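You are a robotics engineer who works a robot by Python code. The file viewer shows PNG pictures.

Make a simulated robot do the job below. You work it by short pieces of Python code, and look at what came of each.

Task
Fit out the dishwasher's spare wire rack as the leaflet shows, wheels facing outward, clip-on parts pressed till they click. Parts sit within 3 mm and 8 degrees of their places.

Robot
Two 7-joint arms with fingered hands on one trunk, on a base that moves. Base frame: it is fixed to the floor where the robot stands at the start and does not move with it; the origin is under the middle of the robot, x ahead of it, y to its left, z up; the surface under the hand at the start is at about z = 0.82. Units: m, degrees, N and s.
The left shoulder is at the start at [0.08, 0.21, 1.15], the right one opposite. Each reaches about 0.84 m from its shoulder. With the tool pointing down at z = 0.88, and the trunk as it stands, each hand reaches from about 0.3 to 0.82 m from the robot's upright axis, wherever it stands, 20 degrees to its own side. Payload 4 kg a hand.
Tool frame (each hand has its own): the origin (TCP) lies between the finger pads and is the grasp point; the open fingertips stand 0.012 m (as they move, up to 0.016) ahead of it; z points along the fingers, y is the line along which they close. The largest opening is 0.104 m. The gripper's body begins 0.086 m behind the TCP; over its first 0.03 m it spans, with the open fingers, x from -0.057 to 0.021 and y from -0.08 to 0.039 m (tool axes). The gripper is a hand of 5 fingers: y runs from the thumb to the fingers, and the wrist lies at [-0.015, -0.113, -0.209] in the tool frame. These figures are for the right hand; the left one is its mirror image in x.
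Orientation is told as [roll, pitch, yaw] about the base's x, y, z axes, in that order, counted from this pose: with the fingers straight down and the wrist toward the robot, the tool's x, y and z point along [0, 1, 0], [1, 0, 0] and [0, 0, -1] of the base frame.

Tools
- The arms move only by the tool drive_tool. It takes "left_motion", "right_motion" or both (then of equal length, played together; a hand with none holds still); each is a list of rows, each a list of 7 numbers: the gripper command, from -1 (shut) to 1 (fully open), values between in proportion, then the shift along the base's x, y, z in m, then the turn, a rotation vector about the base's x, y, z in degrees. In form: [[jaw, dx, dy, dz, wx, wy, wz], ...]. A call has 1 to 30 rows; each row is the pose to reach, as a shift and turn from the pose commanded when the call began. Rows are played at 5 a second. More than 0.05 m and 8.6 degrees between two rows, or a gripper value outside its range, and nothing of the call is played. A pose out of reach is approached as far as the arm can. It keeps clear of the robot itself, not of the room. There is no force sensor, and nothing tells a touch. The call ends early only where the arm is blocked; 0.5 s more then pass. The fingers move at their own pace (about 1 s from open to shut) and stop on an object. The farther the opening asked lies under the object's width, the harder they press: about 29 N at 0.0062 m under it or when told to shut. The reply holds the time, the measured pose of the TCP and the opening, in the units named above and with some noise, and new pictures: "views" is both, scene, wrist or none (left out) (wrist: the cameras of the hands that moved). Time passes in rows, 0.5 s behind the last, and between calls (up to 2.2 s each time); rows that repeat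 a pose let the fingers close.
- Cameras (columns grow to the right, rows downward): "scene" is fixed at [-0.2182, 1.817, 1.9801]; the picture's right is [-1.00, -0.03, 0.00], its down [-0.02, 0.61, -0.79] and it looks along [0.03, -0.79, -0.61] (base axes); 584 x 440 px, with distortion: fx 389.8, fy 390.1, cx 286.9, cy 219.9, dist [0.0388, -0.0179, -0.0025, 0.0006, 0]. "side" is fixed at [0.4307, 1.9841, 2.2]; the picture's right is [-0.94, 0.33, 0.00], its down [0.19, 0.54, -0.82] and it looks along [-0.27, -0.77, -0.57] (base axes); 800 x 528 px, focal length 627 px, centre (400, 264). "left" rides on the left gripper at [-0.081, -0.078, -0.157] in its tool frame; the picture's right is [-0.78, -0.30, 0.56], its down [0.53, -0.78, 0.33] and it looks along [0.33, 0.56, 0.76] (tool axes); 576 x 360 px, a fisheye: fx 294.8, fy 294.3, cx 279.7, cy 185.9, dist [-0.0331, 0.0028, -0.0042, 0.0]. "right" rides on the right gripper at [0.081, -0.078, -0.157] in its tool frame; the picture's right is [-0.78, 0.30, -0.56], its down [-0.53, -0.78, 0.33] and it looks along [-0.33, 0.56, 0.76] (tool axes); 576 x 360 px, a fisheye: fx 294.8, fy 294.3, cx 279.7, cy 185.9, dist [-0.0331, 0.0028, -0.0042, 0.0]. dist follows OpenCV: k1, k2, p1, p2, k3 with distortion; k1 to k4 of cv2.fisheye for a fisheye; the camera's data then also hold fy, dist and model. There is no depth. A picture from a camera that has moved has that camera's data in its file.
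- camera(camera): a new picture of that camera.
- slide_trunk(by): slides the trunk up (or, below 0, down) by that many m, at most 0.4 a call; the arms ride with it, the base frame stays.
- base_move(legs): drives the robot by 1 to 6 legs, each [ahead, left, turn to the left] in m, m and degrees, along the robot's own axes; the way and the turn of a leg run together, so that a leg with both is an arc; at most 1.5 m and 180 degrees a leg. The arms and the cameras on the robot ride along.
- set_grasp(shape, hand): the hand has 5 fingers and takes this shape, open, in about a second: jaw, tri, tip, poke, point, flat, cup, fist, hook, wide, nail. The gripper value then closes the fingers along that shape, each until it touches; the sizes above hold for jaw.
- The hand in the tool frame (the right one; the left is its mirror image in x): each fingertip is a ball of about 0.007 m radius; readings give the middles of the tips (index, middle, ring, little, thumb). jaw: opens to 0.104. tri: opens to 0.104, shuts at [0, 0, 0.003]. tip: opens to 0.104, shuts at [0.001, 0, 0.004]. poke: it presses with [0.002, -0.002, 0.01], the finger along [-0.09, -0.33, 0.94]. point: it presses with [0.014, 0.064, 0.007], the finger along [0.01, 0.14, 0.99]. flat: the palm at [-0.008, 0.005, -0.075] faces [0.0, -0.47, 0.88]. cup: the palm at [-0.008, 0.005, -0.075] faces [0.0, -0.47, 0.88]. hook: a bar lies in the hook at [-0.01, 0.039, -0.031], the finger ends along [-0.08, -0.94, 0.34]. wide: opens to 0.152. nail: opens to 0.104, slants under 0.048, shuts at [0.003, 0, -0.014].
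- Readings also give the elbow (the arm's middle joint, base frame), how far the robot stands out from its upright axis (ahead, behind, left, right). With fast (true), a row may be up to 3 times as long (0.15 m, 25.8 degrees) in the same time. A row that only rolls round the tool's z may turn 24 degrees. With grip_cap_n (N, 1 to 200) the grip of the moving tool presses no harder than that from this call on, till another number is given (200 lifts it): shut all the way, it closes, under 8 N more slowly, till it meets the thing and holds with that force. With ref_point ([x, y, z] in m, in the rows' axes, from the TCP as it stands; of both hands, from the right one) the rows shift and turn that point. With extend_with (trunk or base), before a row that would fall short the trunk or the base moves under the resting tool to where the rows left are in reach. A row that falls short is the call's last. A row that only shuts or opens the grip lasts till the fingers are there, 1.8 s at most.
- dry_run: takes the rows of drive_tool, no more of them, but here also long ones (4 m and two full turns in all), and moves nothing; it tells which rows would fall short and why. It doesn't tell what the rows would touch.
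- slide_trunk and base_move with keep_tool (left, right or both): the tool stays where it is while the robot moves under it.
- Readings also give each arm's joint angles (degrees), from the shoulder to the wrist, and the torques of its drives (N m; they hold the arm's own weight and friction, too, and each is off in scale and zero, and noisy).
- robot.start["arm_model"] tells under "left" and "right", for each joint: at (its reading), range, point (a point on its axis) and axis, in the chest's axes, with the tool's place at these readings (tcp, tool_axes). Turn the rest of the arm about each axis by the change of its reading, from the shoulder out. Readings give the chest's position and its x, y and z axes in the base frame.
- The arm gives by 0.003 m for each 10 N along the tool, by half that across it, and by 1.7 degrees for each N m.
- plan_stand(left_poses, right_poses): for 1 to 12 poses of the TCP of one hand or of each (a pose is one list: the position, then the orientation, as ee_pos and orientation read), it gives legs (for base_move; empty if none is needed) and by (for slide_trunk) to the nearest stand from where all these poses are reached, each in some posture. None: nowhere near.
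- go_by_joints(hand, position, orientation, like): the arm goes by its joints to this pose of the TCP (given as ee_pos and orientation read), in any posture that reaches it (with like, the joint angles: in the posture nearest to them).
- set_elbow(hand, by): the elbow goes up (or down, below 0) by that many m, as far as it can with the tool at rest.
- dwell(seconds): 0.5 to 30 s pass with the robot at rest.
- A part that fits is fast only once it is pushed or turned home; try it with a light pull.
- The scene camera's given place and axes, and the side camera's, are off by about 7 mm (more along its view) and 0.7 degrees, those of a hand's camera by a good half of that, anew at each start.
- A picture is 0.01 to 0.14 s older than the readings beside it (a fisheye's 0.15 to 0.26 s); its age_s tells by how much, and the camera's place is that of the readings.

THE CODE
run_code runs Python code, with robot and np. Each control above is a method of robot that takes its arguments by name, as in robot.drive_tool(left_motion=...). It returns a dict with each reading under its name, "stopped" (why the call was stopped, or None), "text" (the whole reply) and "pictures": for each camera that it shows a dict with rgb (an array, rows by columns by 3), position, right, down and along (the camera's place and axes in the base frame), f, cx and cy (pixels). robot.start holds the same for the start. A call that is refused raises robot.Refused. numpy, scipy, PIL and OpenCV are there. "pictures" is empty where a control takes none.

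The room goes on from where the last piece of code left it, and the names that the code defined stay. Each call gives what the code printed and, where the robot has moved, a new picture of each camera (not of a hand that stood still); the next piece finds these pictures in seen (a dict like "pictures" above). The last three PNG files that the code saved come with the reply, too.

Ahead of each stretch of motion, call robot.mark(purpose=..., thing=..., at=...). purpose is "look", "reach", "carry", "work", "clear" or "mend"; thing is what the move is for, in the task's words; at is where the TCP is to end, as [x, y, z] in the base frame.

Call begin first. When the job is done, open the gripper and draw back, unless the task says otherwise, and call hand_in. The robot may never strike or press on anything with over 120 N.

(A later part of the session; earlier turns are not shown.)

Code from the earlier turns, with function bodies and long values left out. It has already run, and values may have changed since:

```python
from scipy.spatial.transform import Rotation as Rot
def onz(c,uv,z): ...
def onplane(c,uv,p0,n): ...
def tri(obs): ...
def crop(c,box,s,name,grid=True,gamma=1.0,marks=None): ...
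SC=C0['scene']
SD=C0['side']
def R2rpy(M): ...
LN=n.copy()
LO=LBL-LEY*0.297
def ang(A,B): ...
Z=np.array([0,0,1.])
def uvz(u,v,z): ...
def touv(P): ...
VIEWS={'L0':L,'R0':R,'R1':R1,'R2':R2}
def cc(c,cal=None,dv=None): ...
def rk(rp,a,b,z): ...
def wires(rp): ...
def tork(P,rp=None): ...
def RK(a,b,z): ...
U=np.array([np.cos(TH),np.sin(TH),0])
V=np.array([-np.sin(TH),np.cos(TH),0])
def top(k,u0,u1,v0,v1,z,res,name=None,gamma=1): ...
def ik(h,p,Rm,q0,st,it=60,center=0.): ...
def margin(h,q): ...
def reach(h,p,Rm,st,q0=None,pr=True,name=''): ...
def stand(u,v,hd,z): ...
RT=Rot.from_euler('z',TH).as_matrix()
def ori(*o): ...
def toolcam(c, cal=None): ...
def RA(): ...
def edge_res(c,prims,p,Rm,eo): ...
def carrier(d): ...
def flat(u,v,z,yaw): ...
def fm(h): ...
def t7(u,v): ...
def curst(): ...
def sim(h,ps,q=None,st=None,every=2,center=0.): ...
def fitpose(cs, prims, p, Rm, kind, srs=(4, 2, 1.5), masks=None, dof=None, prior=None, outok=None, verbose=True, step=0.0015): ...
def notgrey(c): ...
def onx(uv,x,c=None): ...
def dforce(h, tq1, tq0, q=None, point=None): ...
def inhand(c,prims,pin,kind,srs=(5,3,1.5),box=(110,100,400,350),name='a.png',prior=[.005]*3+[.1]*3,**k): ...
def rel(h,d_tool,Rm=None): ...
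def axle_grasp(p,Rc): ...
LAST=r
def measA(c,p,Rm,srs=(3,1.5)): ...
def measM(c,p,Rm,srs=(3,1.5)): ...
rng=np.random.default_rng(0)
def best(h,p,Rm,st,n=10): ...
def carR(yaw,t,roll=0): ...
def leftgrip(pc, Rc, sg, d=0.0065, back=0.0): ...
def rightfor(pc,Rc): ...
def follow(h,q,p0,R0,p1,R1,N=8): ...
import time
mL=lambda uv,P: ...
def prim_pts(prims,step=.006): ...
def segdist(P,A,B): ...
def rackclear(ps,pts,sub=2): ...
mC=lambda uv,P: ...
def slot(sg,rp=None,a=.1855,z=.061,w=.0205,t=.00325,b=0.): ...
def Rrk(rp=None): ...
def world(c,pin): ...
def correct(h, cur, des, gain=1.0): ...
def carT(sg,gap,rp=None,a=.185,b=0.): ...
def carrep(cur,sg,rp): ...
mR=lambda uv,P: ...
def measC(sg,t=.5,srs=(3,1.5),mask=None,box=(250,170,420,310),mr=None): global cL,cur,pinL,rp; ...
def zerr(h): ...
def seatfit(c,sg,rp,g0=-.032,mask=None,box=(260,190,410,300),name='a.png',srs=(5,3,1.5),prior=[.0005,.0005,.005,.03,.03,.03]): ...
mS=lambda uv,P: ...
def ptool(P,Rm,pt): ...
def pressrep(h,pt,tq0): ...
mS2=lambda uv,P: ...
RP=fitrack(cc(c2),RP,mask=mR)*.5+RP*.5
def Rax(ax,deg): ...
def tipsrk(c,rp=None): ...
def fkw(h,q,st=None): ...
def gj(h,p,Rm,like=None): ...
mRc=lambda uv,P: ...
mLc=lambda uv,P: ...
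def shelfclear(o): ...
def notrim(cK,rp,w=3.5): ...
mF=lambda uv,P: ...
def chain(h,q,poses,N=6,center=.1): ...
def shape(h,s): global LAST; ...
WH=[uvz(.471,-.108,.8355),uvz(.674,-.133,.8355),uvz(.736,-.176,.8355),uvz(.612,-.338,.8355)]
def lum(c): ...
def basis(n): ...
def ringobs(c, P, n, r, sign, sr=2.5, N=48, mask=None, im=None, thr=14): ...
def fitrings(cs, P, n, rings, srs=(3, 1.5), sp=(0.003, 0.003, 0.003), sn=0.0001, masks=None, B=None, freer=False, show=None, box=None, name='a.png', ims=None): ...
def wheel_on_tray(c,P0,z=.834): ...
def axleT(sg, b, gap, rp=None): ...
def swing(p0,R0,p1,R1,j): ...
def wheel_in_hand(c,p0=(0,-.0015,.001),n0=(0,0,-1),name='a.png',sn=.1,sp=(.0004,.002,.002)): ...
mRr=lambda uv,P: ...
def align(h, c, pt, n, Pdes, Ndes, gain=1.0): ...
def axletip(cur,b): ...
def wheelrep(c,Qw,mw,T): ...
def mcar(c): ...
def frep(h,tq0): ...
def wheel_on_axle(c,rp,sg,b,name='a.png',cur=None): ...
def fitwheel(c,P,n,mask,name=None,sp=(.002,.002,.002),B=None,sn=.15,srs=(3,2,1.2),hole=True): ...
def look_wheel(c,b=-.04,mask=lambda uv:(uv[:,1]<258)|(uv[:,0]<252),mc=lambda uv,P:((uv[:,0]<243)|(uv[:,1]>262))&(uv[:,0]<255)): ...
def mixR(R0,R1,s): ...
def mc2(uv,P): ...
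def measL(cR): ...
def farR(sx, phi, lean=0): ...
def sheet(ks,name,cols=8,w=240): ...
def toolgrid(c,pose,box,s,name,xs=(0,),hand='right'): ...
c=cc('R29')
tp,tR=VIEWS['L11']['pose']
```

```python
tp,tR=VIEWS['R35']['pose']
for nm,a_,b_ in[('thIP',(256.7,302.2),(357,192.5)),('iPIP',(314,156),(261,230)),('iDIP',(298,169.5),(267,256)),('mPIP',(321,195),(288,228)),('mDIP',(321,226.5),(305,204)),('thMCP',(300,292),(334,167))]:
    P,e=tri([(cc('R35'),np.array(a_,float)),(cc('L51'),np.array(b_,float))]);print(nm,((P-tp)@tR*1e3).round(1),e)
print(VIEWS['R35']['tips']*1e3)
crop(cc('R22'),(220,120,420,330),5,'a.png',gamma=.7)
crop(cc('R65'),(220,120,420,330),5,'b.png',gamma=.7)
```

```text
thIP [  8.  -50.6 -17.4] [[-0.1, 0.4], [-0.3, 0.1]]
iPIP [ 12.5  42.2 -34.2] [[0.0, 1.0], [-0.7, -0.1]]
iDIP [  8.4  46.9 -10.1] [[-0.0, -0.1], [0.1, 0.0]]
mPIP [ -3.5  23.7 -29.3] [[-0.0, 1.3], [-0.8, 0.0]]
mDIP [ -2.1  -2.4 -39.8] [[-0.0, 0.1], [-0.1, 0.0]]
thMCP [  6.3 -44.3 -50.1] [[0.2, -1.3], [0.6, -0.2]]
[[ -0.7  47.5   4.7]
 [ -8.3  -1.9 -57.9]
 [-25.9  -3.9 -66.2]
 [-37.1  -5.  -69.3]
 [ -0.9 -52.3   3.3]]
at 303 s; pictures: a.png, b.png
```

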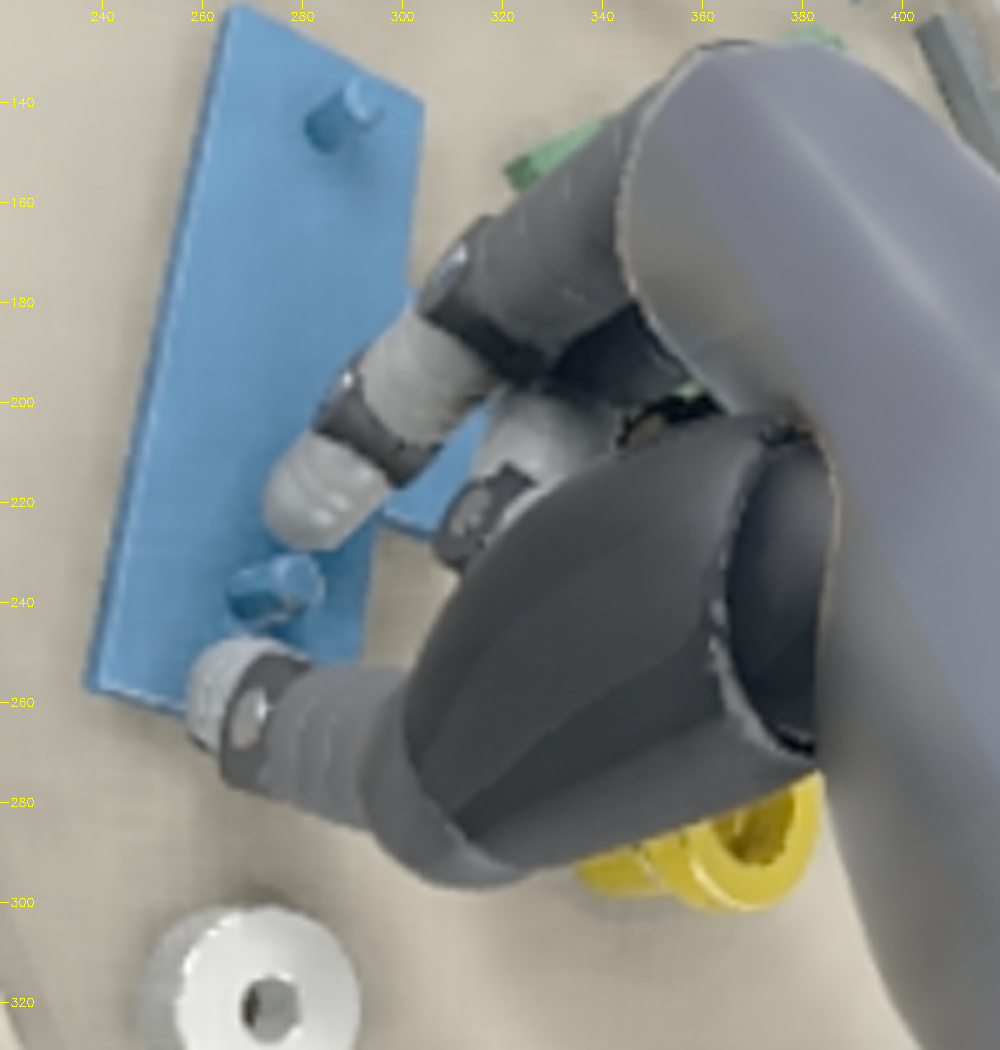

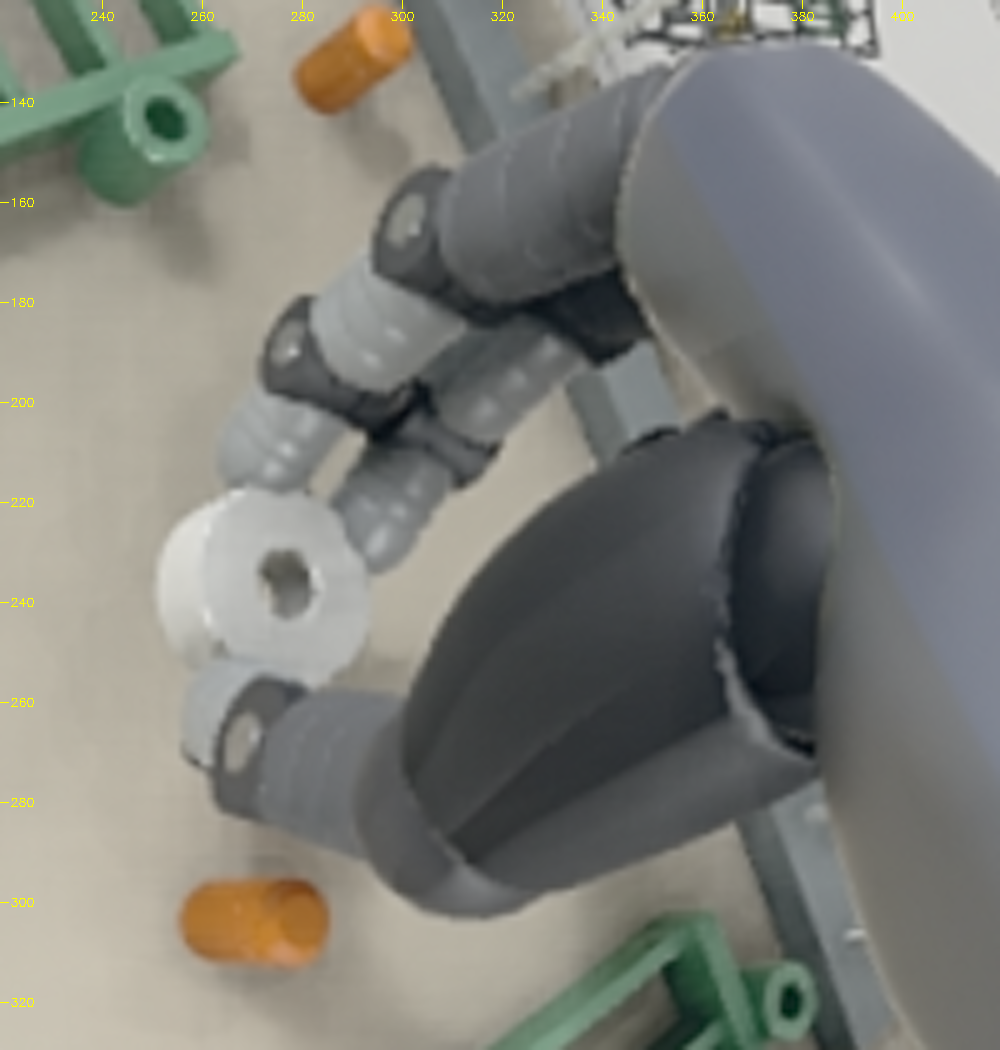

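```python
for k,lst in[('R22',[('mDIP',(314,222),-.0021),('iPIP',(310,172.5),.0125),('iDIP',(289,196),.0084),('thIP',(270,263.5),.0089),('thMCP',(304,284),.0063)]),('R65',[('iPIP',(300.5,164),.0175),('iDIP',(277.5,189.5),.0165),('thIP',(267.5,268),.0086),('thMCP',(303,290),.0063)])]:
    ct=toolcam(k);print(k,(VIEWS[k]['tips']*1e3).round(1).tolist())
    for nm,uv,x in lst: print('  ',nm,(onplane(ct,np.array(uv,float),[x,0,0],[1,0,0])*1e3).round(1))
```

```text
R22 [[0.1, 14.7, 3.8], [-8.5, -4.1, -47.6], [-25.2, -6.7, -54.9], [-36.0, -8.1, -60.8], [0.3, -16.0, 2.6]]
   mDIP [ -2.1   3.  -31.8]
   iPIP [ 12.5  28.6 -35.2]
   iDIP [  8.4  23.1 -10.9]
   thIP [  8.9 -27.2 -18.3]
   thMCP [  6.3 -41.1 -51.3]
R65 [[9.2, 16.4, 4.5], [-9.8, 15.5, 4.0], [-25.2, -6.9, -64.9], [-35.6, -7.5, -70.1], [-0.3, -19.2, 2.4]]
   iPIP [ 17.5  34.8 -29.4]
   iDIP [16.5 24.1 -8.2]
   thIP [  8.6 -29.7 -16.7]
   thMCP [  6.3 -44.1 -51.9]
at 303 s; pictures: none, as the robot has not moved
```

```python
def handcaps(h,shp,yf,yt=None,sq=False):
    # yf, yt: |y| of the finger and thumb ball centres (mm); returns names, A, B, radius (m, tool frame)
    yt=yf+2 if yt is None else yt;C=[]
    def ch(nm,pts,rs):
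        for i in range(len(pts)-1): C.append((nm+str(i),pts[i],pts[i+1],rs[i]))
    ch('th',[(0,-yt,3),(-1,-27.2-.645*(yt-16),-17.5),(-2,-42-.05*(yt-16),-52),(0,-20,-95)],[8.3,10,16]);C.append(('thIP',C[0][2],C[0][2],10.))
    if shp=='tip': ch('ix',[(0,yf,4),(1,23.1+.73*(yf-14.7),-10.5),(4,28.6+.41*(yf-14.7),-35),(11,27,-76)],[7.2,8,9])
    else:
        xs=(9,-9) if shp=='tri' else (6,-11)
        ch('ix',[(xs[0],yf,4),(xs[0],24.1+.73*(yf-16.4),-8.2),(9.5,34.8+.41*(yf-16.4),-30),(11,27,-76)],[7.2,8,9])
        ch('md',[(xs[1],yf,4),(xs[1],24.1+.73*(yf-16.4),-8.2),(-10,36+.41*(yf-16.4),-30),(-10,29,-74)],[7.2,8,9])
    if shp=='tip': ch('md',[(-8.3,-2,-58),(-9.5,-2.4,-39.8),(-11.5,23.7,-29.3),(-10,29,-74)] if sq else [(-8.5,-4,-47.5),(-9.5,3,-31.8),(-11.5,30,-29),(-10,29,-74)],[7.2,8.2,9])
    if shp=='jaw':
        ch('rg',[(-28,yf+1,0),(-28,25+.73*(yf-16.4),-12),(-28,33+.41*(yf-16.4),-34),(-29,26,-77)],[7.2,8,9]);ch('lt',[(-42,yf+2,-14),(-43,25+.73*(yf-16.4),-26),(-44,28+.41*(yf-16.4),-46),(-47,20,-82)],[7,7.5,8.5])
    else:
        ch('rg',[(-26,-4,-66),(-26,-6,-47),(-28,18,-34),(-29,26,-77)] if sq else [(-25,-7,-55),(-26,-1,-39),(-28,25,-35),(-29,26,-77)],[7.2,8.2,9])
        ch('lt',[(-36,-8,-62),(-39,-2,-48),(-42,18,-45),(-47,20,-82)],[7,7.5,8.5])
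    for x,y,z in[(11,27,-76),(-10,29,-74),(-29,26,-77),(-45,20,-82)]: C.append(('palm',(x,y,z),(x*.6-5,-40,-125),13.5))
    C+=[('wrist',(-15,-45,-130),(-15,-113,-209),37),('cam',(81,-85,-170),(81,-85,-170),24),('camarm',(0,-85,-175),(81,-85,-175),11)]
    m=np.array([1 if h=='right' else -1,1,1])*1e-3
    return [c[0] for c in C],np.array([c[1] for c in C])*m,np.array([c[2] for c in C])*m,np.array([c[3] for c in C])*1e-3
def capw(C,p,Rm): return C[0],p+C[1]@Rm.T,p+C[2]@Rm.T,C[3]
def cappts(C,n=7):
    t=np.linspace(0,1,n)[None,:,None];return (C[1][:,None]+(C[2]-C[1])[:,None]*t).reshape(-1,3),np.repeat(C[3],n),np.repeat(np.arange(len(C[0])),n)
def capcap(C1,C2,k=3):
    P,r,ix=cappts(C1);D=segdist(P,C2[1],C2[2])-r[:,None]-C2[3][None];D=D.reshape(len(C1[0]),-1,len(C2[0])).min(1)
    o=np.argsort(D,axis=None)[:k];return [(C1[0][i//D.shape[1]],C2[0][i%D.shape[1]],round(float(D.flat[i])*1e3,1)) for i in o]
def capbox(C,lo,hi,to=lambda P:P,k=2):
    P,r,ix=cappts(C);P=to(P);d=np.linalg.norm(np.maximum(np.maximum(np.array(lo)-P,P-np.array(hi)),0),axis=1)-r;d=d.reshape(len(C[0]),-1).min(1)
    return [(C[0][i],round(float(d[i])*1e3,1)) for i in np.argsort(d)[:k]]
def rackcaps(rp=None):
    rp=RP if rp is None else rp;W=wires(rp);return [w[0] for w in W],np.array([rk(rp,*w[1]) for w in W]),np.array([rk(rp,*w[2]) for w in W]),np.array([.003 if w[0]=='top' else .002 for w in W])
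def leftwheel(n,zdir,lean,dep=.003,sh=.0):
    # left tool pose from the wheel's outer normal n, the approach direction zdir (in the wheel's plane); offset of the outer face centre in the tool frame
    x=-n;Rm=np.array([x,np.cross(zdir,x),zdir]).T;Rm=Rax(Rm[:,1],lean)@Rm
    return Rm,np.array([0,-.0005,.0035])+Rm.T@(n*dep+zdir*sh)
for phi in(0,-10,-20,-30):
  for lean in(0,6,12):
    Rm,off=leftwheel(RA(),farR(-1,phi)[:,2],lean);p=RK(.1985,.04,.0795)-Rm@off;C=capw(handcaps('left','tip',20,21,True),p,Rm);C2=capw(handcaps('left','tip',25,26,False),p,Rm)
    print(phi,lean,touv(p+Rm@[.015,-.113,-.209]).round(3),capbox(C,(.1825,-.058,.06),(.1875,.058,.1),tork,3),capcap(C,rackcaps(),1),capcap(C2,rackcaps(),1))
```

```text
0 0 [0.836 0.263 1.121] [('th1', -3.0), ('thIP', -3.0), ('th0', -1.3)] [('md2', 'top', 0.2)] [('md2', 'top', -0.0)]
0 6 [0.859 0.261 1.121] [('th1', -0.8), ('thIP', -0.8), ('th0', -0.2)] [('md2', 'top', 3.4)] [('md2', 'top', 3.2)]
0 12 [0.881 0.26  1.119] [('th0', -0.2), ('ix0', 1.1), ('thIP', 1.4)] [('md2', 'top', 6.6)] [('md2', 'top', 6.3)]
-10 0 [0.834 0.228 1.098] [('th1', -3.2), ('thIP', -3.0), ('th0', -1.3)] [('md2', 'top', 3.2)] [('md2', 'top', 3.9)]
-10 6 [0.856 0.226 1.098] [('th1', -0.8), ('thIP', -0.8), ('th0', -0.2)] [('md2', 'top', 6.0)] [('md2', 'top', 6.7)]
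-10 12 [0.879 0.225 1.097] [('th0', -0.2), ('ix0', 1.0), ('thIP', 1.4)] [('md2', 'top', 8.9)] [('md2', 'top', 9.5)]
-20 0 [0.832 0.197 1.07 ] [('th1', -3.3), ('thIP', -3.0), ('th0', -1.3)] [('th2', 'top', 3.6)] [('md1', 'top', 3.5)]
-20 6 [0.855 0.195 1.07 ] [('th1', -0.8), ('thIP', -0.8), ('th0', -0.2)] [('md2', 'top', 8.1)] [('md1', 'top', 6.7)]
-20 12 [0.877 0.195 1.068] [('th0', -0.2), ('ix0', 0.8), ('thIP', 1.4)] [('rg2', 'top', 10.7)] [('rg1', 'top', 9.4)]
-30 0 [0.831 0.172 1.036] [('th2', -7.0), ('th1', -3.7), ('thIP', -3.0)] [('th2', 'top', -1.2)] [('th2', 'top', -1.2)]
-30 6 [0.853 0.17  1.036] [('th2', -2.5), ('th1', -0.8), ('thIP', -0.8)] [('th2', 'top', 4.5)] [('rg1', 'top', 4.1)]
-30 12 [0.875 0.17  1.035] [('th0', -0.2), ('ix0', 0.7), ('thIP', 1.4)] [('th2', 'top', 10.2)] [('rg1', 'top', 5.9)]
at 303 s; pictures: none, as the robot has not moved
```

```python
CR=handcaps('right','tri',16,19.5,True);CRo=handcaps('right','tri',21,24,False)
Qn=np.array([0,-.001,.001]);nn=np.array([0,0,-1.])
for lean in(6,10):
  for th in list(range(60,121,10))+list(range(240,301,10)):
    zd=np.array([np.cos(np.radians(th)),np.sin(np.radians(th)),0]);Rm,off=leftwheel(nn,zd,lean,sh=.001);p=Qn-Rm@off
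    print(lean,th,'open',capcap(CR,capw(handcaps('left','tip',26,27,False),p,Rm),2),'shut',capcap(CR,capw(handcaps('left','tip',20,21,True),p,Rm),1),'rel',capcap(CRo,capw(handcaps('left','tip',20,21,True),p,Rm),1))
```

```text
code81:11: RuntimeWarning: invalid value encountered in divide
  d=B-A;t=np.clip(((P[:,None]-A)*d).sum(-1)/(d*d).sum(-1),0,1);return np.linalg.norm(P[:,None]-A-t[...,None]*d,axis=-1)
6 60 open [('md0', 'th0', 0.0), ('th0', 'md1', 5.2)] shut [('md0', 'th0', -3.0)] rel [('th0', 'ix1', -0.0)]
6 70 open [('md0', 'th0', 3.4), ('th0', 'md1', 4.1)] shut [('md0', 'th0', 0.2)] rel [('th0', 'md1', 3.4)]
6 80 open [('th0', 'md1', 3.5), ('th0', 'md0', 4.5)] shut [('md0', 'th0', 3.3)] rel [('th0', 'md1', 3.6)]
6 90 open [('th0', 'md1', 3.6), ('th0', 'md0', 4.6)] shut [('md0', 'th0', 6.3)] rel [('th0', 'md1', 4.5)]
6 100 open [('th0', 'md1', 4.6), ('th0', 'md0', 5.6)] shut [('ix0', 'ix0', 3.5)] rel [('th0', 'md1', 6.1)]
6 110 open [('ix0', 'ix0', 3.7), ('th0', 'md1', 6.5)] shut [('ix0', 'ix0', 0.4)] rel [('th0', 'th0', 3.3)]
6 120 open [('ix0', 'ix0', 0.4), ('th0', 'th0', 4.4)] shut [('ix0', 'ix0', -2.9)] rel [('th0', 'th0', -0.7)]
6 240 open [('md0', 'ix0', -1.6), ('md0', 'ix1', -1.1)] shut [('md0', 'ix0', -6.4)] rel [('md0', 'ix1', -7.3)]
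6 250 open [('md0', 'ix0', 1.4), ('md0', 'ix1', 1.5)] shut [('md0', 'ix0', -3.3)] rel [('md0', 'ix1', -3.8)]
6 260 open [('md0', 'ix0', 4.5), ('md0', 'ix1', 4.6)] shut [('md0', 'ix0', -0.1)] rel [('md0', 'ix1', 0.2)]
6 270 open [('md0', 'md1', 4.4), ('md1', 'md1', 5.7)] shut [('ix0', 'th0', 1.4)] rel [('md0', 'md1', 3.3)]
6 280 open [('ix0', 'th0', 2.9), ('md0', 'md1', 3.5)] shut [('ix0', 'th0', -1.9)] rel [('ix0', 'th0', -0.6)]
6 290 open [('ix0', 'th0', -0.2), ('ix1', 'th1', 2.2)] shut [('ix0', 'th0', -5.1)] rel [('ix0', 'th0', -4.6)]
6 300 open [('ix0', 'th0', -3.1), ('ix1', 'th0', -0.3)] shut [('ix0', 'th0', -8.0)] rel [('ix0', 'th0', -8.5)]
10 60 open [('md0', 'th0', 0.0), ('th0', 'md1', 4.5)] shut [('md0', 'th0', -3.1)] rel [('th0', 'ix1', -0.1)]
10 70 open [('th0', 'md1', 3.3), ('md0', 'th0', 3.4)] shut [('md0', 'th0', 0.2)] rel [('th0', 'md1', 2.7)]
10 80 open [('th0', 'md1', 2.6), ('th0', 'md0', 3.6)] shut [('md0', 'th0', 3.3)] rel [('th0', 'md1', 2.9)]
10 90 open [('th0', 'md1', 2.7), ('th0', 'md0', 3.7)] shut [('md0', 'th0', 6.3)] rel [('th0', 'md1', 3.8)]
10 100 open [('th0', 'md1', 4.0), ('th0', 'md0', 5.0)] shut [('ix0', 'ix0', 3.5)] rel [('th0', 'md1', 5.4)]
10 110 open [('ix0', 'ix0', 3.7), ('th0', 'md1', 6.1)] shut [('ix0', 'ix0', 0.4)] rel [('th0', 'th1', 3.2)]
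10 120 open [('ix0', 'ix0', 0.4), ('th0', 'th0', 4.3)] shut [('ix0', 'ix0', -2.9)] rel [('th0', 'th1', -0.8)]
10 240 open [('md1', 'ix1', -1.8), ('md0', 'ix0', -1.6)] shut [('md0', 'ix0', -6.4)] rel [('md0', 'ix1', -7.5)]
10 250 open [('md1', 'ix1', 0.9), ('md0', 'ix1', 1.3)] shut [('md0', 'ix0', -3.2)] rel [('md0', 'ix1', -3.9)]
10 260 open [('md1', 'ix1', 4.3), ('ix0', 'md1', 4.5)] shut [('md0', 'ix0', 0.0)] rel [('md0', 'ix1', 0.2)]
10 270 open [('md0', 'md1', 3.4), ('md1', 'md1', 3.8)] shut [('ix0', 'th0', 1.5)] rel [('md0', 'md1', 2.5)]
10 280 open [('md0', 'md1', 2.4), ('ix0', 'th0', 3.0)] shut [('ix0', 'th0', -1.8)] rel [('ix0', 'th0', -0.5)]
10 290 open [('ix0', 'th0', -0.1), ('ix1', 'th1', 1.4)] shut [('ix0', 'th0', -5.0)] rel [('ix0', 'th0', -4.5)]
10 300 open [('ix0', 'th0', -3.1), ('ix1', 'th0', -0.9)] shut [('ix0', 'th0', -8.1)] rel [('ix0', 'th0', -8.5)]
at 303 s; pictures: none, as the robot has not moved
```

```python
def segdist(P,A,B):
    d=B-A;t=np.clip(((P[:,None]-A)*d).sum(-1)/((d*d).sum(-1)+1e-12),0,1);return np.linalg.norm(P[:,None]-A-t[...,None]*d,axis=-1)
LEAN=9
zd=np.array([np.cos(np.radians(97)),np.sin(np.radians(97)),0]);RLrel,offL=leftwheel(nn,zd,LEAN,sh=.001);pLrel=Qn-RLrel@offL
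print(capcap(CR,capw(handcaps('left','tip',26,27,False),pLrel,RLrel),8))
RF,_=leftwheel(RA(),farR(-1,-10)[:,2],LEAN)
def farP(b,gap): return RK(.2095+gap,b,.0795)-RF@offL
qL0=np.array(LAST['left_joint angles'])
for u,v,hd,z in[(.135,.1,-30,1.2),(.135,.1,-40,1.2),(.135,.05,-35,1.2),(.135,.15,-40,1.2),(.135,.1,-40,1.27),(.135,.1,-50,1.2),(.135,.1,-40,1.14)]:
    st=stand(u,v,hd,z);print('stand',u,v,hd,z)
    for b_ in(-.04,.04):
        o=best('left',farP(b_,.012),RF,st,8)
        if o: print('  L',b_,round(o[0][0]),o[0][1].round(0),'el',touv(o[0][2][3]).round(2),'| other',[ (round(x[0]),x[1][4].round(0),x[1][6].round(0)) for x in o[1:4]])
        else: print('  L none')
    for w_,ps_ in((WH[2],25),(WH[3],0)):
        q,e,P=reach('right',w_,ori(0,0,ps_),st,pr=False);print('  R',round(e*1e3,1),round(margin('right',q)),q.round(0),touv(P[3]).round(2))
```

```text
[('th0', 'md1', 3.7), ('th0', 'md0', 4.7), ('ix0', 'ix0', 8.1), ('thIP', 'md1', 9.9), ('th1', 'md1', 9.9), ('thIP', 'md0', 10.9), ('th1', 'md0', 10.9), ('th0', 'th0', 11.9)]
stand 0.135 0.1 -30 1.2
  L -0.04 10 [ 14.  79.  81.  12.  54.  91. -89.] el [0.59 0.14 1.14] | other [(10, np.float64(70.0), np.float64(-90.0)), (10, np.float64(-117.0), np.float64(-78.0)), (10, np.float64(-117.0), np.float64(-78.0))]
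  L 0.04 14 [ 20.  78.  75.  16.  60.  85. -96.] el [0.6  0.18 1.13] | other [(14, np.float64(79.0), np.float64(-97.0)), (13, np.float64(-89.0), np.float64(83.0)), (13, np.float64(-77.0), np.float64(83.0))]
  R 0.0 25 [ -7.  64. -48.  27.  63. -53. -36.] [ 0.34 -0.24  1.06]
  R 0.0 56 [ 29.  51. -58.  64.  48. -59. -10.] [ 0.2  -0.32  1.  ]
stand 0.135 0.1 -40 1.2
  L -0.04 27 [  18.   73.   66.   32.   71.   88. -101.] el [0.59 0.09 1.1 ] | other [(25, np.float64(-99.0), np.float64(79.0)), (23, np.float64(-92.0), np.float64(79.0)), (16, np.float64(-113.0), np.float64(-71.0))]
  L 0.04 30 [  25.   78.   86.   32.   52.   77. -103.] el [0.61 0.12 1.14] | other [(30, np.float64(61.0), np.float64(-105.0)), (29, np.float64(-95.0), np.float64(73.0)), (27, np.float64(-85.0), np.float64(73.0))]
  R 9.7 0 [-27.  74. -39.   2.  68. -47. -51.] [ 0.34 -0.19  1.1 ]
  R 0.0 49 [ 11.  56. -56.  51.  51. -55. -14.] [ 0.2  -0.31  1.02]
stand 0.135 0.05 -35 1.2
  L -0.04 26 [ 17.  78.  84.  28.  52.  82. -99.] el [0.6  0.07 1.14] | other [(26, np.float64(54.0), np.float64(-99.0)), (26, np.float64(73.0), np.float64(-101.0)), (26, np.float64(-93.0), np.float64(78.0))]
  L 0.04 22 [  27.   78.   84.   24.   52.   77. -103.] el [0.61 0.12 1.14] | other [(22, np.float64(55.0), np.float64(-103.0)), (22, np.float64(58.0), np.float64(-104.0)), (22, np.float64(-76.0), np.float64(75.0))]
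  R 0.0 18 [-20.  67. -46.  20.  63. -49. -34.] [ 0.34 -0.25  1.07]
  R 0.0 57 [ 19.  51. -60.  65.  43. -58.  -2.] [ 0.2  -0.36  1.  ]
stand 0.135 0.15 -40 1.2
  L -0.04 25 [ 14.  78.  85.  27.  52.  88. -93.] el [0.59 0.12 1.14] | other [(25, np.float64(57.0), np.float64(-93.0)), (25, np.float64(58.0), np.float64(-94.0)), (19, np.float64(-94.0), np.float64(84.0))]
  L 0.04 29 [  20.   78.   84.   31.   53.   81. -100.] el [0.6  0.15 1.13] | other [(28, np.float64(78.0), np.float64(-103.0)), (25, np.float64(-93.0), np.float64(77.0)), (25, np.float64(-90.0), np.float64(77.0))]
  R 20.0 0 [-22.  74. -38.   2.  68. -49. -56.] [ 0.33 -0.16  1.1 ]
  R 0.0 39 [ 11.  60. -51.  41.  57. -54. -25.] [ 0.21 -0.26  1.04]
stand 0.135 0.1 -40 1.27
  L -0.04 19 [  43.   76. -111.   21. -118.   93.  -71.] el [0.62 0.25 1.21] | other [(19, np.float64(-73.0), np.float64(89.0)), (19, np.float64(-76.0), np.float64(89.0))]
  L 0.04 19 [ 30.  71.  82.  21.  54.  76. -94.] el [0.61 0.15 1.17] | other [(19, np.float64(57.0), np.float64(-95.0)), (19, np.float64(71.0), np.float64(-96.0)), (19, np.float64(-120.0), np.float64(-77.0))]
  R 28.4 0 [-27.  68. -38.   2.  70. -40. -56.] [ 0.32 -0.18  1.14]
  R 0.0 39 [  7.  52. -54.  41.  53. -46. -21.] [ 0.21 -0.29  1.08]
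stand 0.135 0.1 -50 1.2
  L -0.04 29 [  28.   68.   59.   42. -100.  -86.   72.] el [0.6  0.06 1.08] | other [(29, np.float64(-99.0), np.float64(72.0)), (27, np.float64(-94.0), np.float64(72.0)), (17, np.float64(-112.0), np.float64(-68.0))]
  L 0.04 37 [  35.   78.   87.   39.   52.   71. -109.] el [0.63 0.08 1.14] | other [(33, np.float64(-94.0), np.float64(67.0)), (32, np.float64(-90.0), np.float64(67.0)), (31, np.float64(-90.0), np.float64(67.0))]
  R 40.5 0 [-36.  74. -39.   2.  68. -45. -52.] [ 0.3  -0.17  1.11]
  R 0.0 33 [ -7.  62. -51.  35.  56. -51. -21.] [ 0.21 -0.28  1.05]
stand 0.135 0.1 -40 1.14
  L -0.04 29 [  15.   83.   81.   36.   54.   86. -104.] el [0.59 0.07 1.1 ] | other [(22, np.float64(-103.0), np.float64(73.0)), (22, np.float64(-102.0), np.float64(72.0)), (21, np.float64(-100.0), np.float64(72.0))]
  L 0.04 31 [  25.   78.   67.   36.   69.   84. -112.] el [0.61 0.12 1.07] | other [(27, np.float64(-98.0), np.float64(67.0)), (25, np.float64(-92.0), np.float64(67.0)), (23, np.float64(-85.0), np.float64(67.0))]
  R 0.2 2 [-26.  79. -40.   4.  66. -54. -46.] [ 0.34 -0.19  1.07]
  R 0.0 54 [ 13.  62. -57.  57.  54. -61.  -9.] [ 0.2  -0.33  0.99]
at 303 s; pictures: none, as the robot has not moved
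```

```python
s=robot.camera(camera='side')['pictures']['side']
print(SD.keys() if isinstance(SD,dict) else type(SD))
sd=dict(SD);sd['rgb']=s['rgb']
crop(sd,(170,250,420,528),5,'a.png',gamma=.8)
s2=robot.camera(camera='scene')['pictures']['scene'];sc=dict(SC);sc['rgb']=s2['rgb'];crop(sc,(20,170,300,400),5,'b.png',gamma=.8)
print(LAST['robot x, y, heading'],LAST['stands out'])
```

```text
dict_keys(['position', 'right', 'down', 'along', 'f', 'cx', 'cy', 'age_s', 'rgb', 'all'])
[0.1212, 0.2505, -11.0] [0.787, 0.27, 0.278, 0.297]
at 303 s; pictures: a.png, b.png
```

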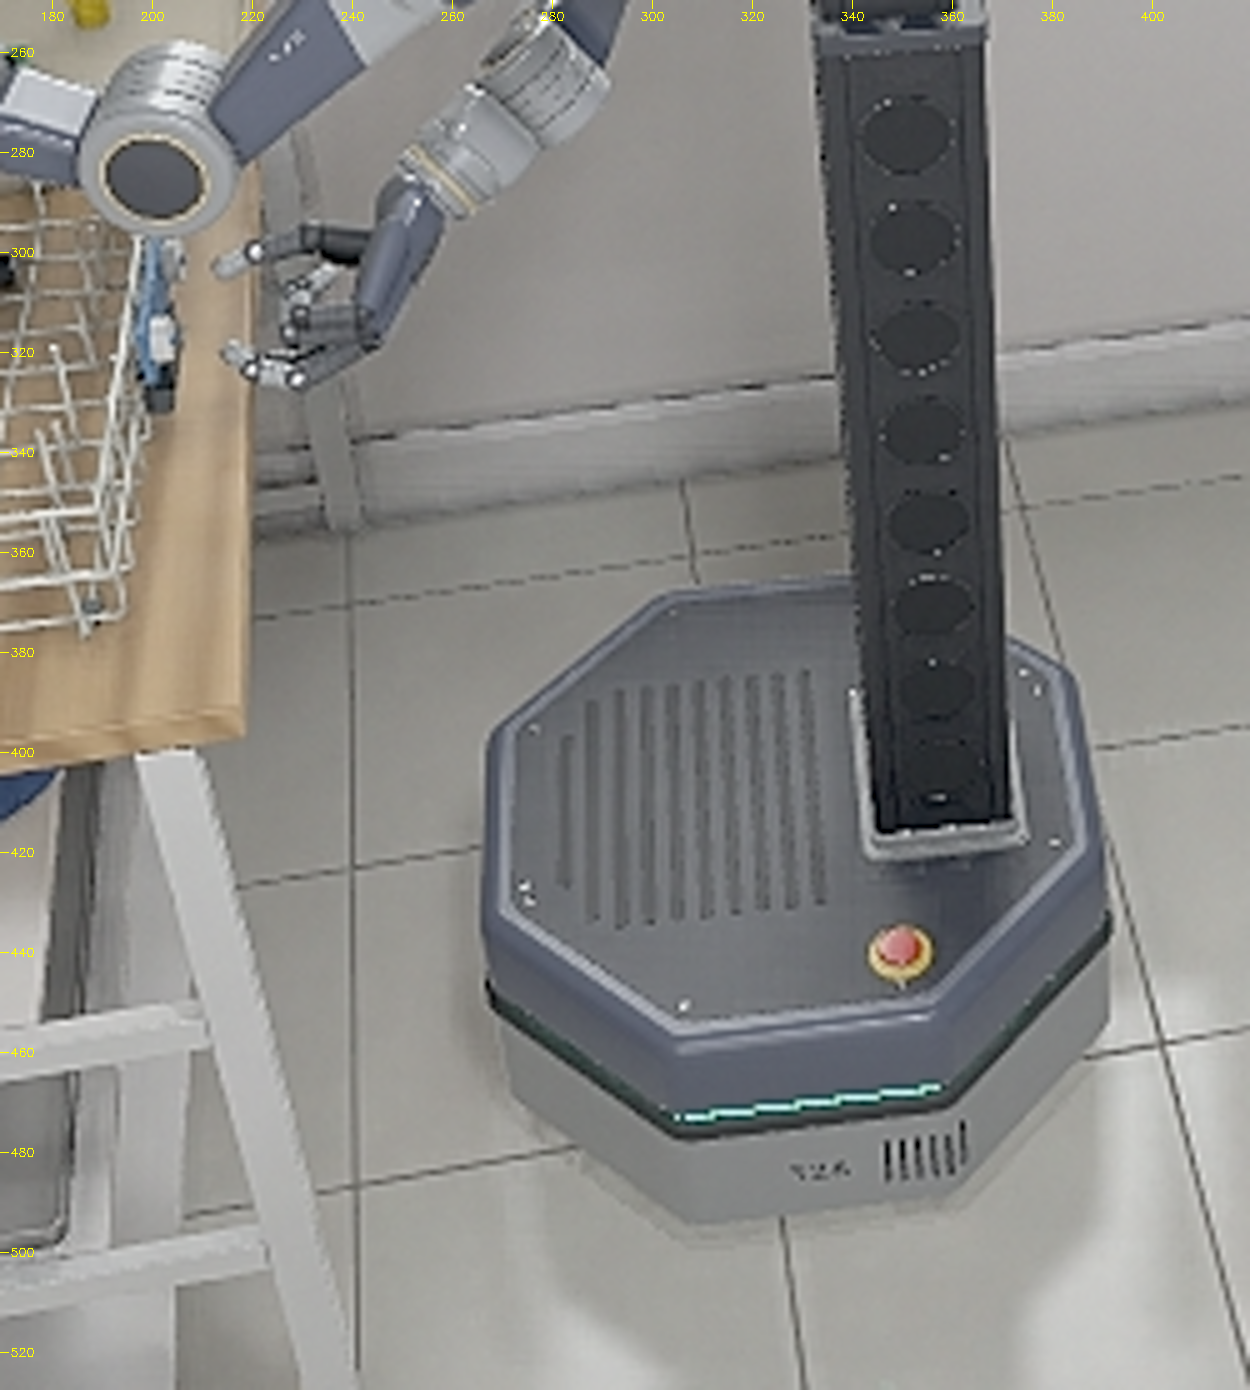

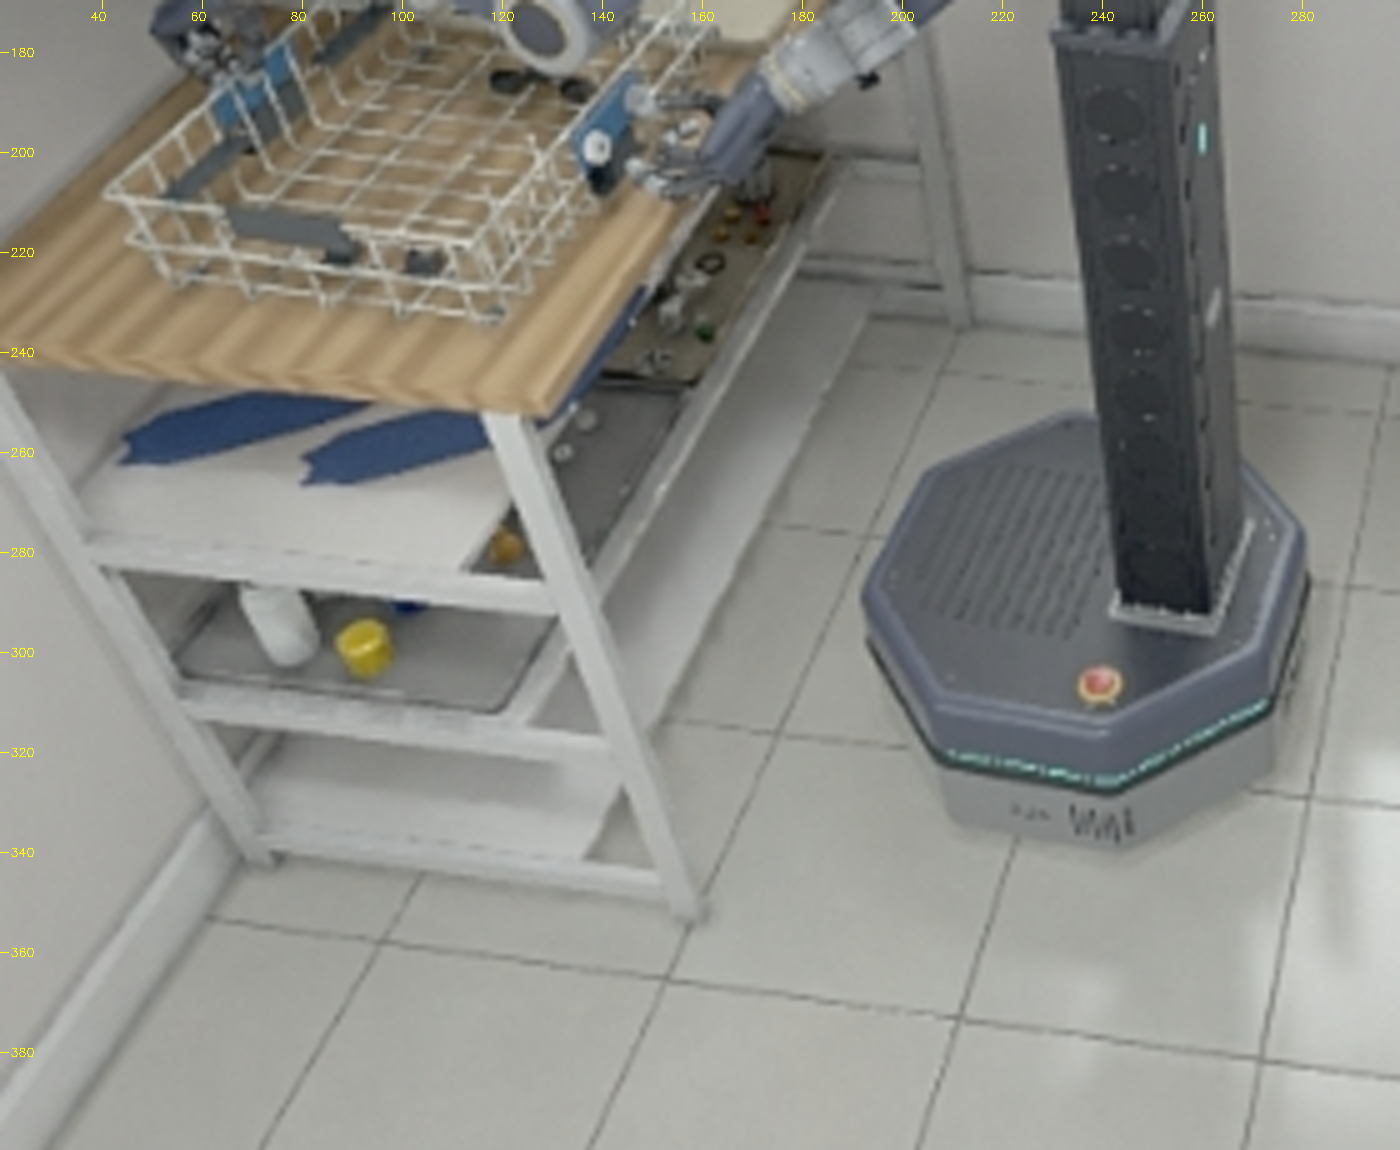

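```python
for nm,uv,z in[('leg foot L',(160,354),0),('leg foot R',(213,236),0),('back foot',(75,342),0)]: print(nm,touv(onz(sc,np.array(uv,float),z)).round(3))
vL=touv(onz(sc,np.array([157.,353]),0))[1]
for nm,uv in[('low board',(137,341)),('mid board',(125,314)),('upper board',(112,284)),('rail low at leg',(152,345)),('rail mid at leg',(141,317))]: print(nm,touv(onplane(sc,np.array(uv,float),uvz(0,vL-.015,0),V)).round(3))
x,y,_=LAST['robot x, y, heading']
for uv in[(192,288),(204,263),(205,311),(240,316),(280,279)]:
    print([touv(onz(sc,np.array(uv,float),z)).round(3) for z in(.25,.3)])
```

```text
leg foot L [0.486 0.603 0.   ]
leg foot R [ 0.489 -0.448  0.   ]
back foot [1.008 0.594 0.   ]
low board [0.615 0.584 0.072]
mid board [0.624 0.584 0.309]
upper board [0.63  0.584 0.539]
rail low at leg [0.531 0.584 0.05 ]
rail mid at leg [0.537 0.584 0.299]
[array([0.361, 0.309, 0.25 ]), array([0.338, 0.352, 0.3  ])]
[array([0.355, 0.097, 0.25 ]), array([0.333, 0.145, 0.3  ])]
[array([0.233, 0.462, 0.25 ]), array([0.214, 0.5  , 0.3  ])]
[array([0.033, 0.469, 0.25 ]), array([0.02 , 0.507, 0.3  ])]
[array([-0.141,  0.165,  0.25 ]), array([-0.149,  0.212,  0.3  ])]
at 303 s; pictures: none, as the robot has not moved
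```

```python
print(touv(onz(sc,np.array([194.,232]),.072)).round(3),touv(onz(sc,np.array([190.,204]),.309)).round(3))
for u,v,hd,z in[(.2,.1,-20,1.27),(.2,.1,-10,1.27),(.2,.1,-30,1.27),(.23,.1,-15,1.27),(.23,.1,-5,1.27),(.2,.05,-20,1.27),(.2,.1,-20,1.2)]:
    st=stand(u,v,hd,z);print('stand',u,v,hd,z)
    for b_ in(-.04,.04):
        o=best('left',farP(b_,.012),RF,st,8)
        if o: print('  L',b_,round(o[0][0]),o[0][1].round(0),'el',touv(o[0][2][3]).round(2),'| other',[ (round(x[0]),int(x[1][4]),int(x[1][6])) for x in o[1:4]])
        else: print('  L none')
    for w_,ps_ in((WH[2],25),(WH[3],0)):
        q,e,P=reach('right',w_,ori(0,0,ps_),st,pr=False);print('  R',round(e*1e3,1),round(margin('right',q)),q.round(0),touv(P[3]).round(2))
```

```text
[ 0.613 -0.392  0.072] [ 0.619 -0.428  0.309]
stand 0.2 0.1 -20 1.27
  L -0.04 22 [ -6.  71.  85.  24.  55.  85. -86.] el [0.59 0.13 1.17] | other [(22, 73, -87), (20, -78, 92), (18, -114, -65)]
  L 0.04 27 [ -0.  70.  84.  29.  56.  78. -94.] el [0.61 0.16 1.17] | other [(27, 55, -93), (27, 57, -93), (27, 67, -94)]
  R 0.0 57 [ 23.  44. -59.  59.  53. -52. -27.] [ 0.34 -0.27  1.05]
  R 0.0 52 [ 55.  26. -53.  79.  36. -62. -26.] [ 0.22 -0.24  1.  ]
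stand 0.2 0.1 -10 1.27
  L none
  L none
  R 0.0 59 [ 41.  37. -60.  69.  47. -56. -27.] [ 0.34 -0.26  1.03]
  R 0.0 46 [ 57.  16. -31.  85.  30. -69. -38.] [ 0.26 -0.18  0.98]
stand 0.2 0.1 -30 1.27
  L -0.04 32 [ -2.  64.  73.  41.  71.  83. -97.] el [0.59 0.09 1.13] | other [(28, -98, 82), (26, -91, 82), (25, -89, 82)]
  L 0.04 35 [   7.   60.   63.   43.   81.   80. -104.] el [0.61 0.13 1.11] | other [(33, -94, 75), (33, -93, 75), (30, -85, 75)]
  R 0.0 43 [  5.  50. -56.  45.  59. -49. -31.] [ 0.34 -0.26  1.07]
  R 0.0 59 [ 40.  36. -60.  71.  42. -56. -19.] [ 0.21 -0.28  1.02]
stand 0.23 0.1 -15 1.27
  L -0.04 29 [-16.  70.  85.  31.  57.  85. -88.] el [0.59 0.12 1.17] | other [(23, -93, 89), (21, -86, 89), (20, -83, 89)]
  L 0.04 34 [-10.  67.  78.  36.  64.  79. -96.] el [0.6  0.15 1.15] | other [(34, 71, -97), (26, -82, 81), (20, -62, 83)]
  R 0.0 58 [ 38.  36. -62.  72.  47. -57. -26.] [ 0.34 -0.27  1.02]
  R 0.0 45 [ 57.  14. -35.  87.  31. -70. -39.] [ 0.26 -0.18  0.98]
stand 0.23 0.1 -5 1.27
  L none
  L 0.04 9 [ -9.  72.  77.  11.  59.  86. -85.] el [0.6  0.22 1.17] | other [(9, 83, -85), (9, -89, 94), (9, -71, 94)]
  R 0.0 52 [ 54.  27. -57.  80.  41. -63. -31.] [ 0.34 -0.23  1.  ]
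  R 0.0 40 [ 55.   9. -12.  92.  29. -75. -49.] [ 0.3  -0.14  0.97]
stand 0.2 0.05 -20 1.27
  L -0.04 28 [ -4.  70.  85.  30.  55.  80. -92.] el [0.6  0.09 1.17] | other [(28, 69, -93), (24, -80, 85), (20, -116, -66)]
  L 0.04 28 [  5.  67.  70.  30.  70.  77. -99.] el [0.61 0.14 1.14] | other [(28, 72, -99), (28, 76, -99), (28, 85, -100)]
  R 0.0 60 [ 18.  43. -60.  62.  47. -51. -18.] [ 0.35 -0.31  1.04]
  R 0.0 52 [ 53.  20. -54.  86.  29. -63. -20.] [ 0.22 -0.27  0.99]
stand 0.2 0.1 -20 1.2
  L -0.04 29 [-11.  78.  87.  34.  51.  86. -94.] el [0.59 0.11 1.14] | other [(21, -101, 82), (19, -96, 81), (13, -74, 82)]
  L 0.04 36 [  -5.   78.   87.   38.   51.   79. -101.] el [0.61 0.13 1.14] | other [(33, 63, -103), (26, -95, 74), (24, -91, 74)]
  R 0.0 55 [ 26.  50. -61.  67.  54. -60. -19.] [ 0.35 -0.3   1.  ]
  R 0.0 45 [ 58.  35. -58.  88.  40. -70. -17.] [ 0.22 -0.28  0.95]
at 303 s; pictures: none, as the robot has not moved
```

```python
def armcaps(P): return ['upper','fore','elbow'],np.array([P[1],P[3],P[3]]),np.array([P[3],P[5],P[3]]),np.array([.05,.047,.06])
def joinc(*Cs): return sum([list(c[0]) for c in Cs],[]),*[np.concatenate([c[i] for c in Cs]) for i in(1,2,3)]
def envclear(C,rack=True,tray=True):
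    P,r,ix=cappts(C,5);T=touv(P);out={}
    def bx(T,lo,hi): return np.linalg.norm(np.maximum(np.maximum(np.array(lo)-T,T-np.array(hi)),0),axis=1)-r
    out['table']=bx(T,(.43,-.47,.78),(1.1,.62,.82)).min();out['wall']=(1.027-T[:,0]-r).min();out['rwall']=(T[:,1]+.46-r).min();out['shelf']=bx(T,(.68,-.5,1.25),(1.1,.7,1.6)).min()
    if tray: out['tray']=bx(T,(.436,-.39,.8),(.81,.10,.89)).min()
    if rack: out['rack']=bx(tork(P),(-.2,-.222,-.01),(.2,.222,.115)).min()
    # leaflet: leans from u .83 at the table to the wall at z 1.12
    out['leaf']=np.where((T[:,1]<.06+r)&(T[:,1]>-.42-r),((.83+(T[:,2]-.82)*.6)-T[:,0])*.857-r,9).min()
    k=min(out,key=out.get);return round(out[k]*1e3),k
print(np.array([touv(x) for x in LO['pts']]).round(3) if isinstance(LO,dict) else touv(LO).round(3),LN@np.array([U,V,Z]).T)
st=stand(.21,.08,-22,1.27);stF=st
qF={}
for fam,q0 in(('A',[0,68,75,33,68,80,-95]),('B',[0,68,75,33,-105,-80,85])):
    q,e,P=ik('left',farP(-.04,.03)+Z*.05,RF,np.array(q0,float),st,100,.3);qF[fam]=q;print(fam,e,q.round(0))
qP,e,P=reach('right',WH[2]+Z*.05,ori(0,0,20),st)
HR=handcaps('right','tri',16,19.5,True);HL=handcaps('left','tip',26,27,False)
res=[];t0=time.time()
while time.time()-t0<60:
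    p=uvz(rng.uniform(.48,.68),rng.uniform(-.1,.15),rng.uniform(.96,1.12));Rr=Rot.from_rotvec(rng.normal(size=3)*.75).as_matrix()@ori(0,0,0);Rl=Rr@RLrel;pl=p+Rr@pLrel
    aR=ang(Rr,ori(0,0,10));aL=ang(Rl,RF)
    if aR+aL>230:continue
    if envclear(joinc(capw(HR,p,Rr),capw(HL,pl,Rl)))[0]<25:continue
    mr,qr,Pr=follow('right',qP,WH[2]+Z*.05,ori(0,0,20),p,Rr,5)
    if mr<15:continue
    for fam in'AB':
        ml,ql,Pl=follow('left',qF[fam],farP(-.04,.03)+Z*.05,RF,pl,Rl,6)
        if ml<15:continue
        cl=min(capcap(armcaps(Pl),joinc(armcaps(Pr),capw(HR,p,Rr)),1)[0][2],capcap(armcaps(Pr),capw(HL,pl,Rl),1)[0][2]);ec=envclear(joinc(armcaps(Pl),armcaps(Pr)))[0]
        if cl>30 and ec>25: res.append((np.abs(qr-qP).sum()+np.abs(ql-qF[fam]).sum(),fam,mr,ml,cl,ec,p,Rr,qr,ql,aR,aL))
res.sort(key=lambda x:x[0]);print(len(res))
for x in res[:14]: print(round(x[0]),x[1],round(x[2]),round(x[3]),x[4],x[5],touv(x[6]).round(2),np.round(R2rpy(RT.T@x[7])),x[8].round(0),x[9].round(0),round(x[10]),round(x[11]))
```

```text
[0.972 0.066 1.086] [-0.86871261  0.05112985  0.49267041]
A 1.1023885753720956e-06 [ -6.  75.  82.  34.  57.  85. -95.]
B 1.3084582913216301e-06 [ -3.  68.  58.  33. -99. -91.  82.]
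 right err 0.0 margin 57 [ 22.  46. -62.  69.  46. -58. -10.] elbow [ 0.35 -0.3   1.06] wrist [ 0.63 -0.23  1.09]
10
430 B 43 32 39.6 33 [ 0.67 -0.06  1.11] [ 71.   0. -13.] [ 34.  27. -48. 104.  66. -59.  42.] [ -63.    7.    9.   92. -115.  -78.  105.] 74 107
481 B 45 17 46.7 64 [0.63 0.11 1.05] [49. 12. -6.] [  5.  41. -58. 102.  40. -70.  74.] [-51. -18.  -6. 114. -99. -97. 119.] 54 86
507 B 33 19 57.4 27 [ 0.61 -0.04  1.11] [ 50.  39. -21.] [ 34.  64. -67. 104.  79. -80.  92.] [-81.  20.  21. 116. -80. -96.  69.] 77 81
520 B 30 16 58.9 38 [ 0.6  -0.08  1.08] [ 85.  78. -12.] [ 47.  51. -70.  98.  95. -80. 110.] [-91.  58.  57. 104. -81. -87.  13.] 123 94
524 B 35 17 40.7 50 [0.58 0.   0.97] [ 46.  30. -22.] [ 32.  21. -67. 109.  36. -80.  73.] [-57. -11. -12. 107. -82. -96. 115.] 69 85
554 B 25 26 44.0 35 [ 0.59 -0.1   1.04] [ 61.  34. -39.] [ 51.  14. -59. 122.  40. -85.  80.] [-66.   0.   1. 114. -72. -76.  79.] 93 107
569 B 33 19 58.9 69 [ 0.62 -0.04  1.11] [ 68.  68. -39.] [ 35.  47. -61. 110.  71. -81. 130.] [-88.  50.  54. 124. -62. -87.  -3.] 120 104
580 B 24 25 55.0 53 [ 0.63 -0.05  1.09] [ 57.  18. -41.] [ 22.  26. -53. 123.  20. -83.  94.] [-62. -13.   9. 122. -81. -58.  96.] 83 112
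596 B 27 22 58.9 60 [ 0.64 -0.03  1.03] [ 48.  29. -47.] [ 18.  30. -54. 113.  23. -88. 103.] [-63. -17.  15. 123. -61. -57.  92.] 87 106
632 B 20 18 56.7 32 [ 0.67 -0.1   1.02] [ 38.  21. -63.] [ 10.  33. -47. 107.   9. -95. 103.] [-63. -10.  28. 111. -49. -30.  95.] 89 116
at 303 s; pictures: none, as the robot has not moved
```

```python
Wq=np.array([1.5,1.5,1,1.2,.6,.6,.5])
pF0=farP(-.04,.03)+Z*.05
def hocost(p,Rr,fam='B'):
    Rl=Rr@RLrel;pl=p+Rr@pLrel
    e0=envclear(joinc(capw(HR,p,Rr),capw(HL,pl,Rl)))[0]
    mr,qr,Pr=follow('right',qP,WH[2]+Z*.05,ori(0,0,20),p,Rr,4);ml,ql,Pl=follow('left',qF[fam],pF0,RF,pl,Rl,5)
    cl=min(capcap(armcaps(Pl),joinc(armcaps(Pr),capw(HR,p,Rr)),1)[0][2],capcap(armcaps(Pr),capw(HL,pl,Rl),1)[0][2]);ec=envclear(joinc(armcaps(Pl),armcaps(Pr)))[0]
    c=(np.abs(qr-qP)*Wq).sum()+(np.abs(ql-qF[fam])*Wq).sum()+8*(max(0,22-mr)+max(0,22-ml))+5*(max(0,45-cl)+max(0,45-ec)+max(0,40-e0))
    return c,(round(mr),round(ml),cl,ec,e0,qr.round(0),ql.round(0),touv(Pr[3]).round(2),touv(Pl[3]).round(2))
def climb(f,p,Rr,T=25,sp=.02,sr=.15):
    c,inf=f(p,Rr);t0=time.time()
    while time.time()-t0<T:
        k=rng.choice([.3,1]);p2=p+rng.normal(size=3)*sp*k;R2=Rot.from_rotvec(rng.normal(size=3)*sr*k).as_matrix()@Rr;c2,i2=f(p2,R2)
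        if c2<c:c,inf,p,Rr=c2,i2,p2,R2
    return c,inf,p,Rr
HO=[]
for x in(res[0],res[1],res[4]):
    o=climb(hocost,x[6],x[7],20);HO.append(o);print(round(o[0]),o[1],touv(o[2]).round(3),np.round(R2rpy(RT.T@o[3])))
```

```text
453 (40, 28, 44.6, 48, 44, array([ 28.,  47., -50.,  99.,  83., -70.,  67.]), array([ -75.,   20.,   17.,  109., -101.,  -87.,   59.]), array([ 0.33, -0.31,  1.06]), array([0.35, 0.16, 0.98])) [ 0.643 -0.02   1.167] [77. 23.  1.]
473 (46, 26, 45.6, 46, 40, array([ 11.,  37., -52.,  88.,  60., -65.,  66.]), array([-65.,  -8.,  14., 112., -84., -89.,  93.]), array([ 0.34, -0.25,  1.02]), array([0.36, 0.31, 0.98])) [0.671 0.059 1.022] [64. 29. -6.]
328 (22, 27, 50.3, 88, 42, array([ 26.,  48., -51.,  64., 108., -88.,  86.]), array([ -77.,   68.,   59.,   76., -102.,  -86.,   18.]), array([ 0.34, -0.31,  1.06]), array([ 0.31, -0.02,  1.15])) [ 0.67  -0.081  1.084] [149.  67.  58.]
at 303 s; pictures: none, as the robot has not moved
```

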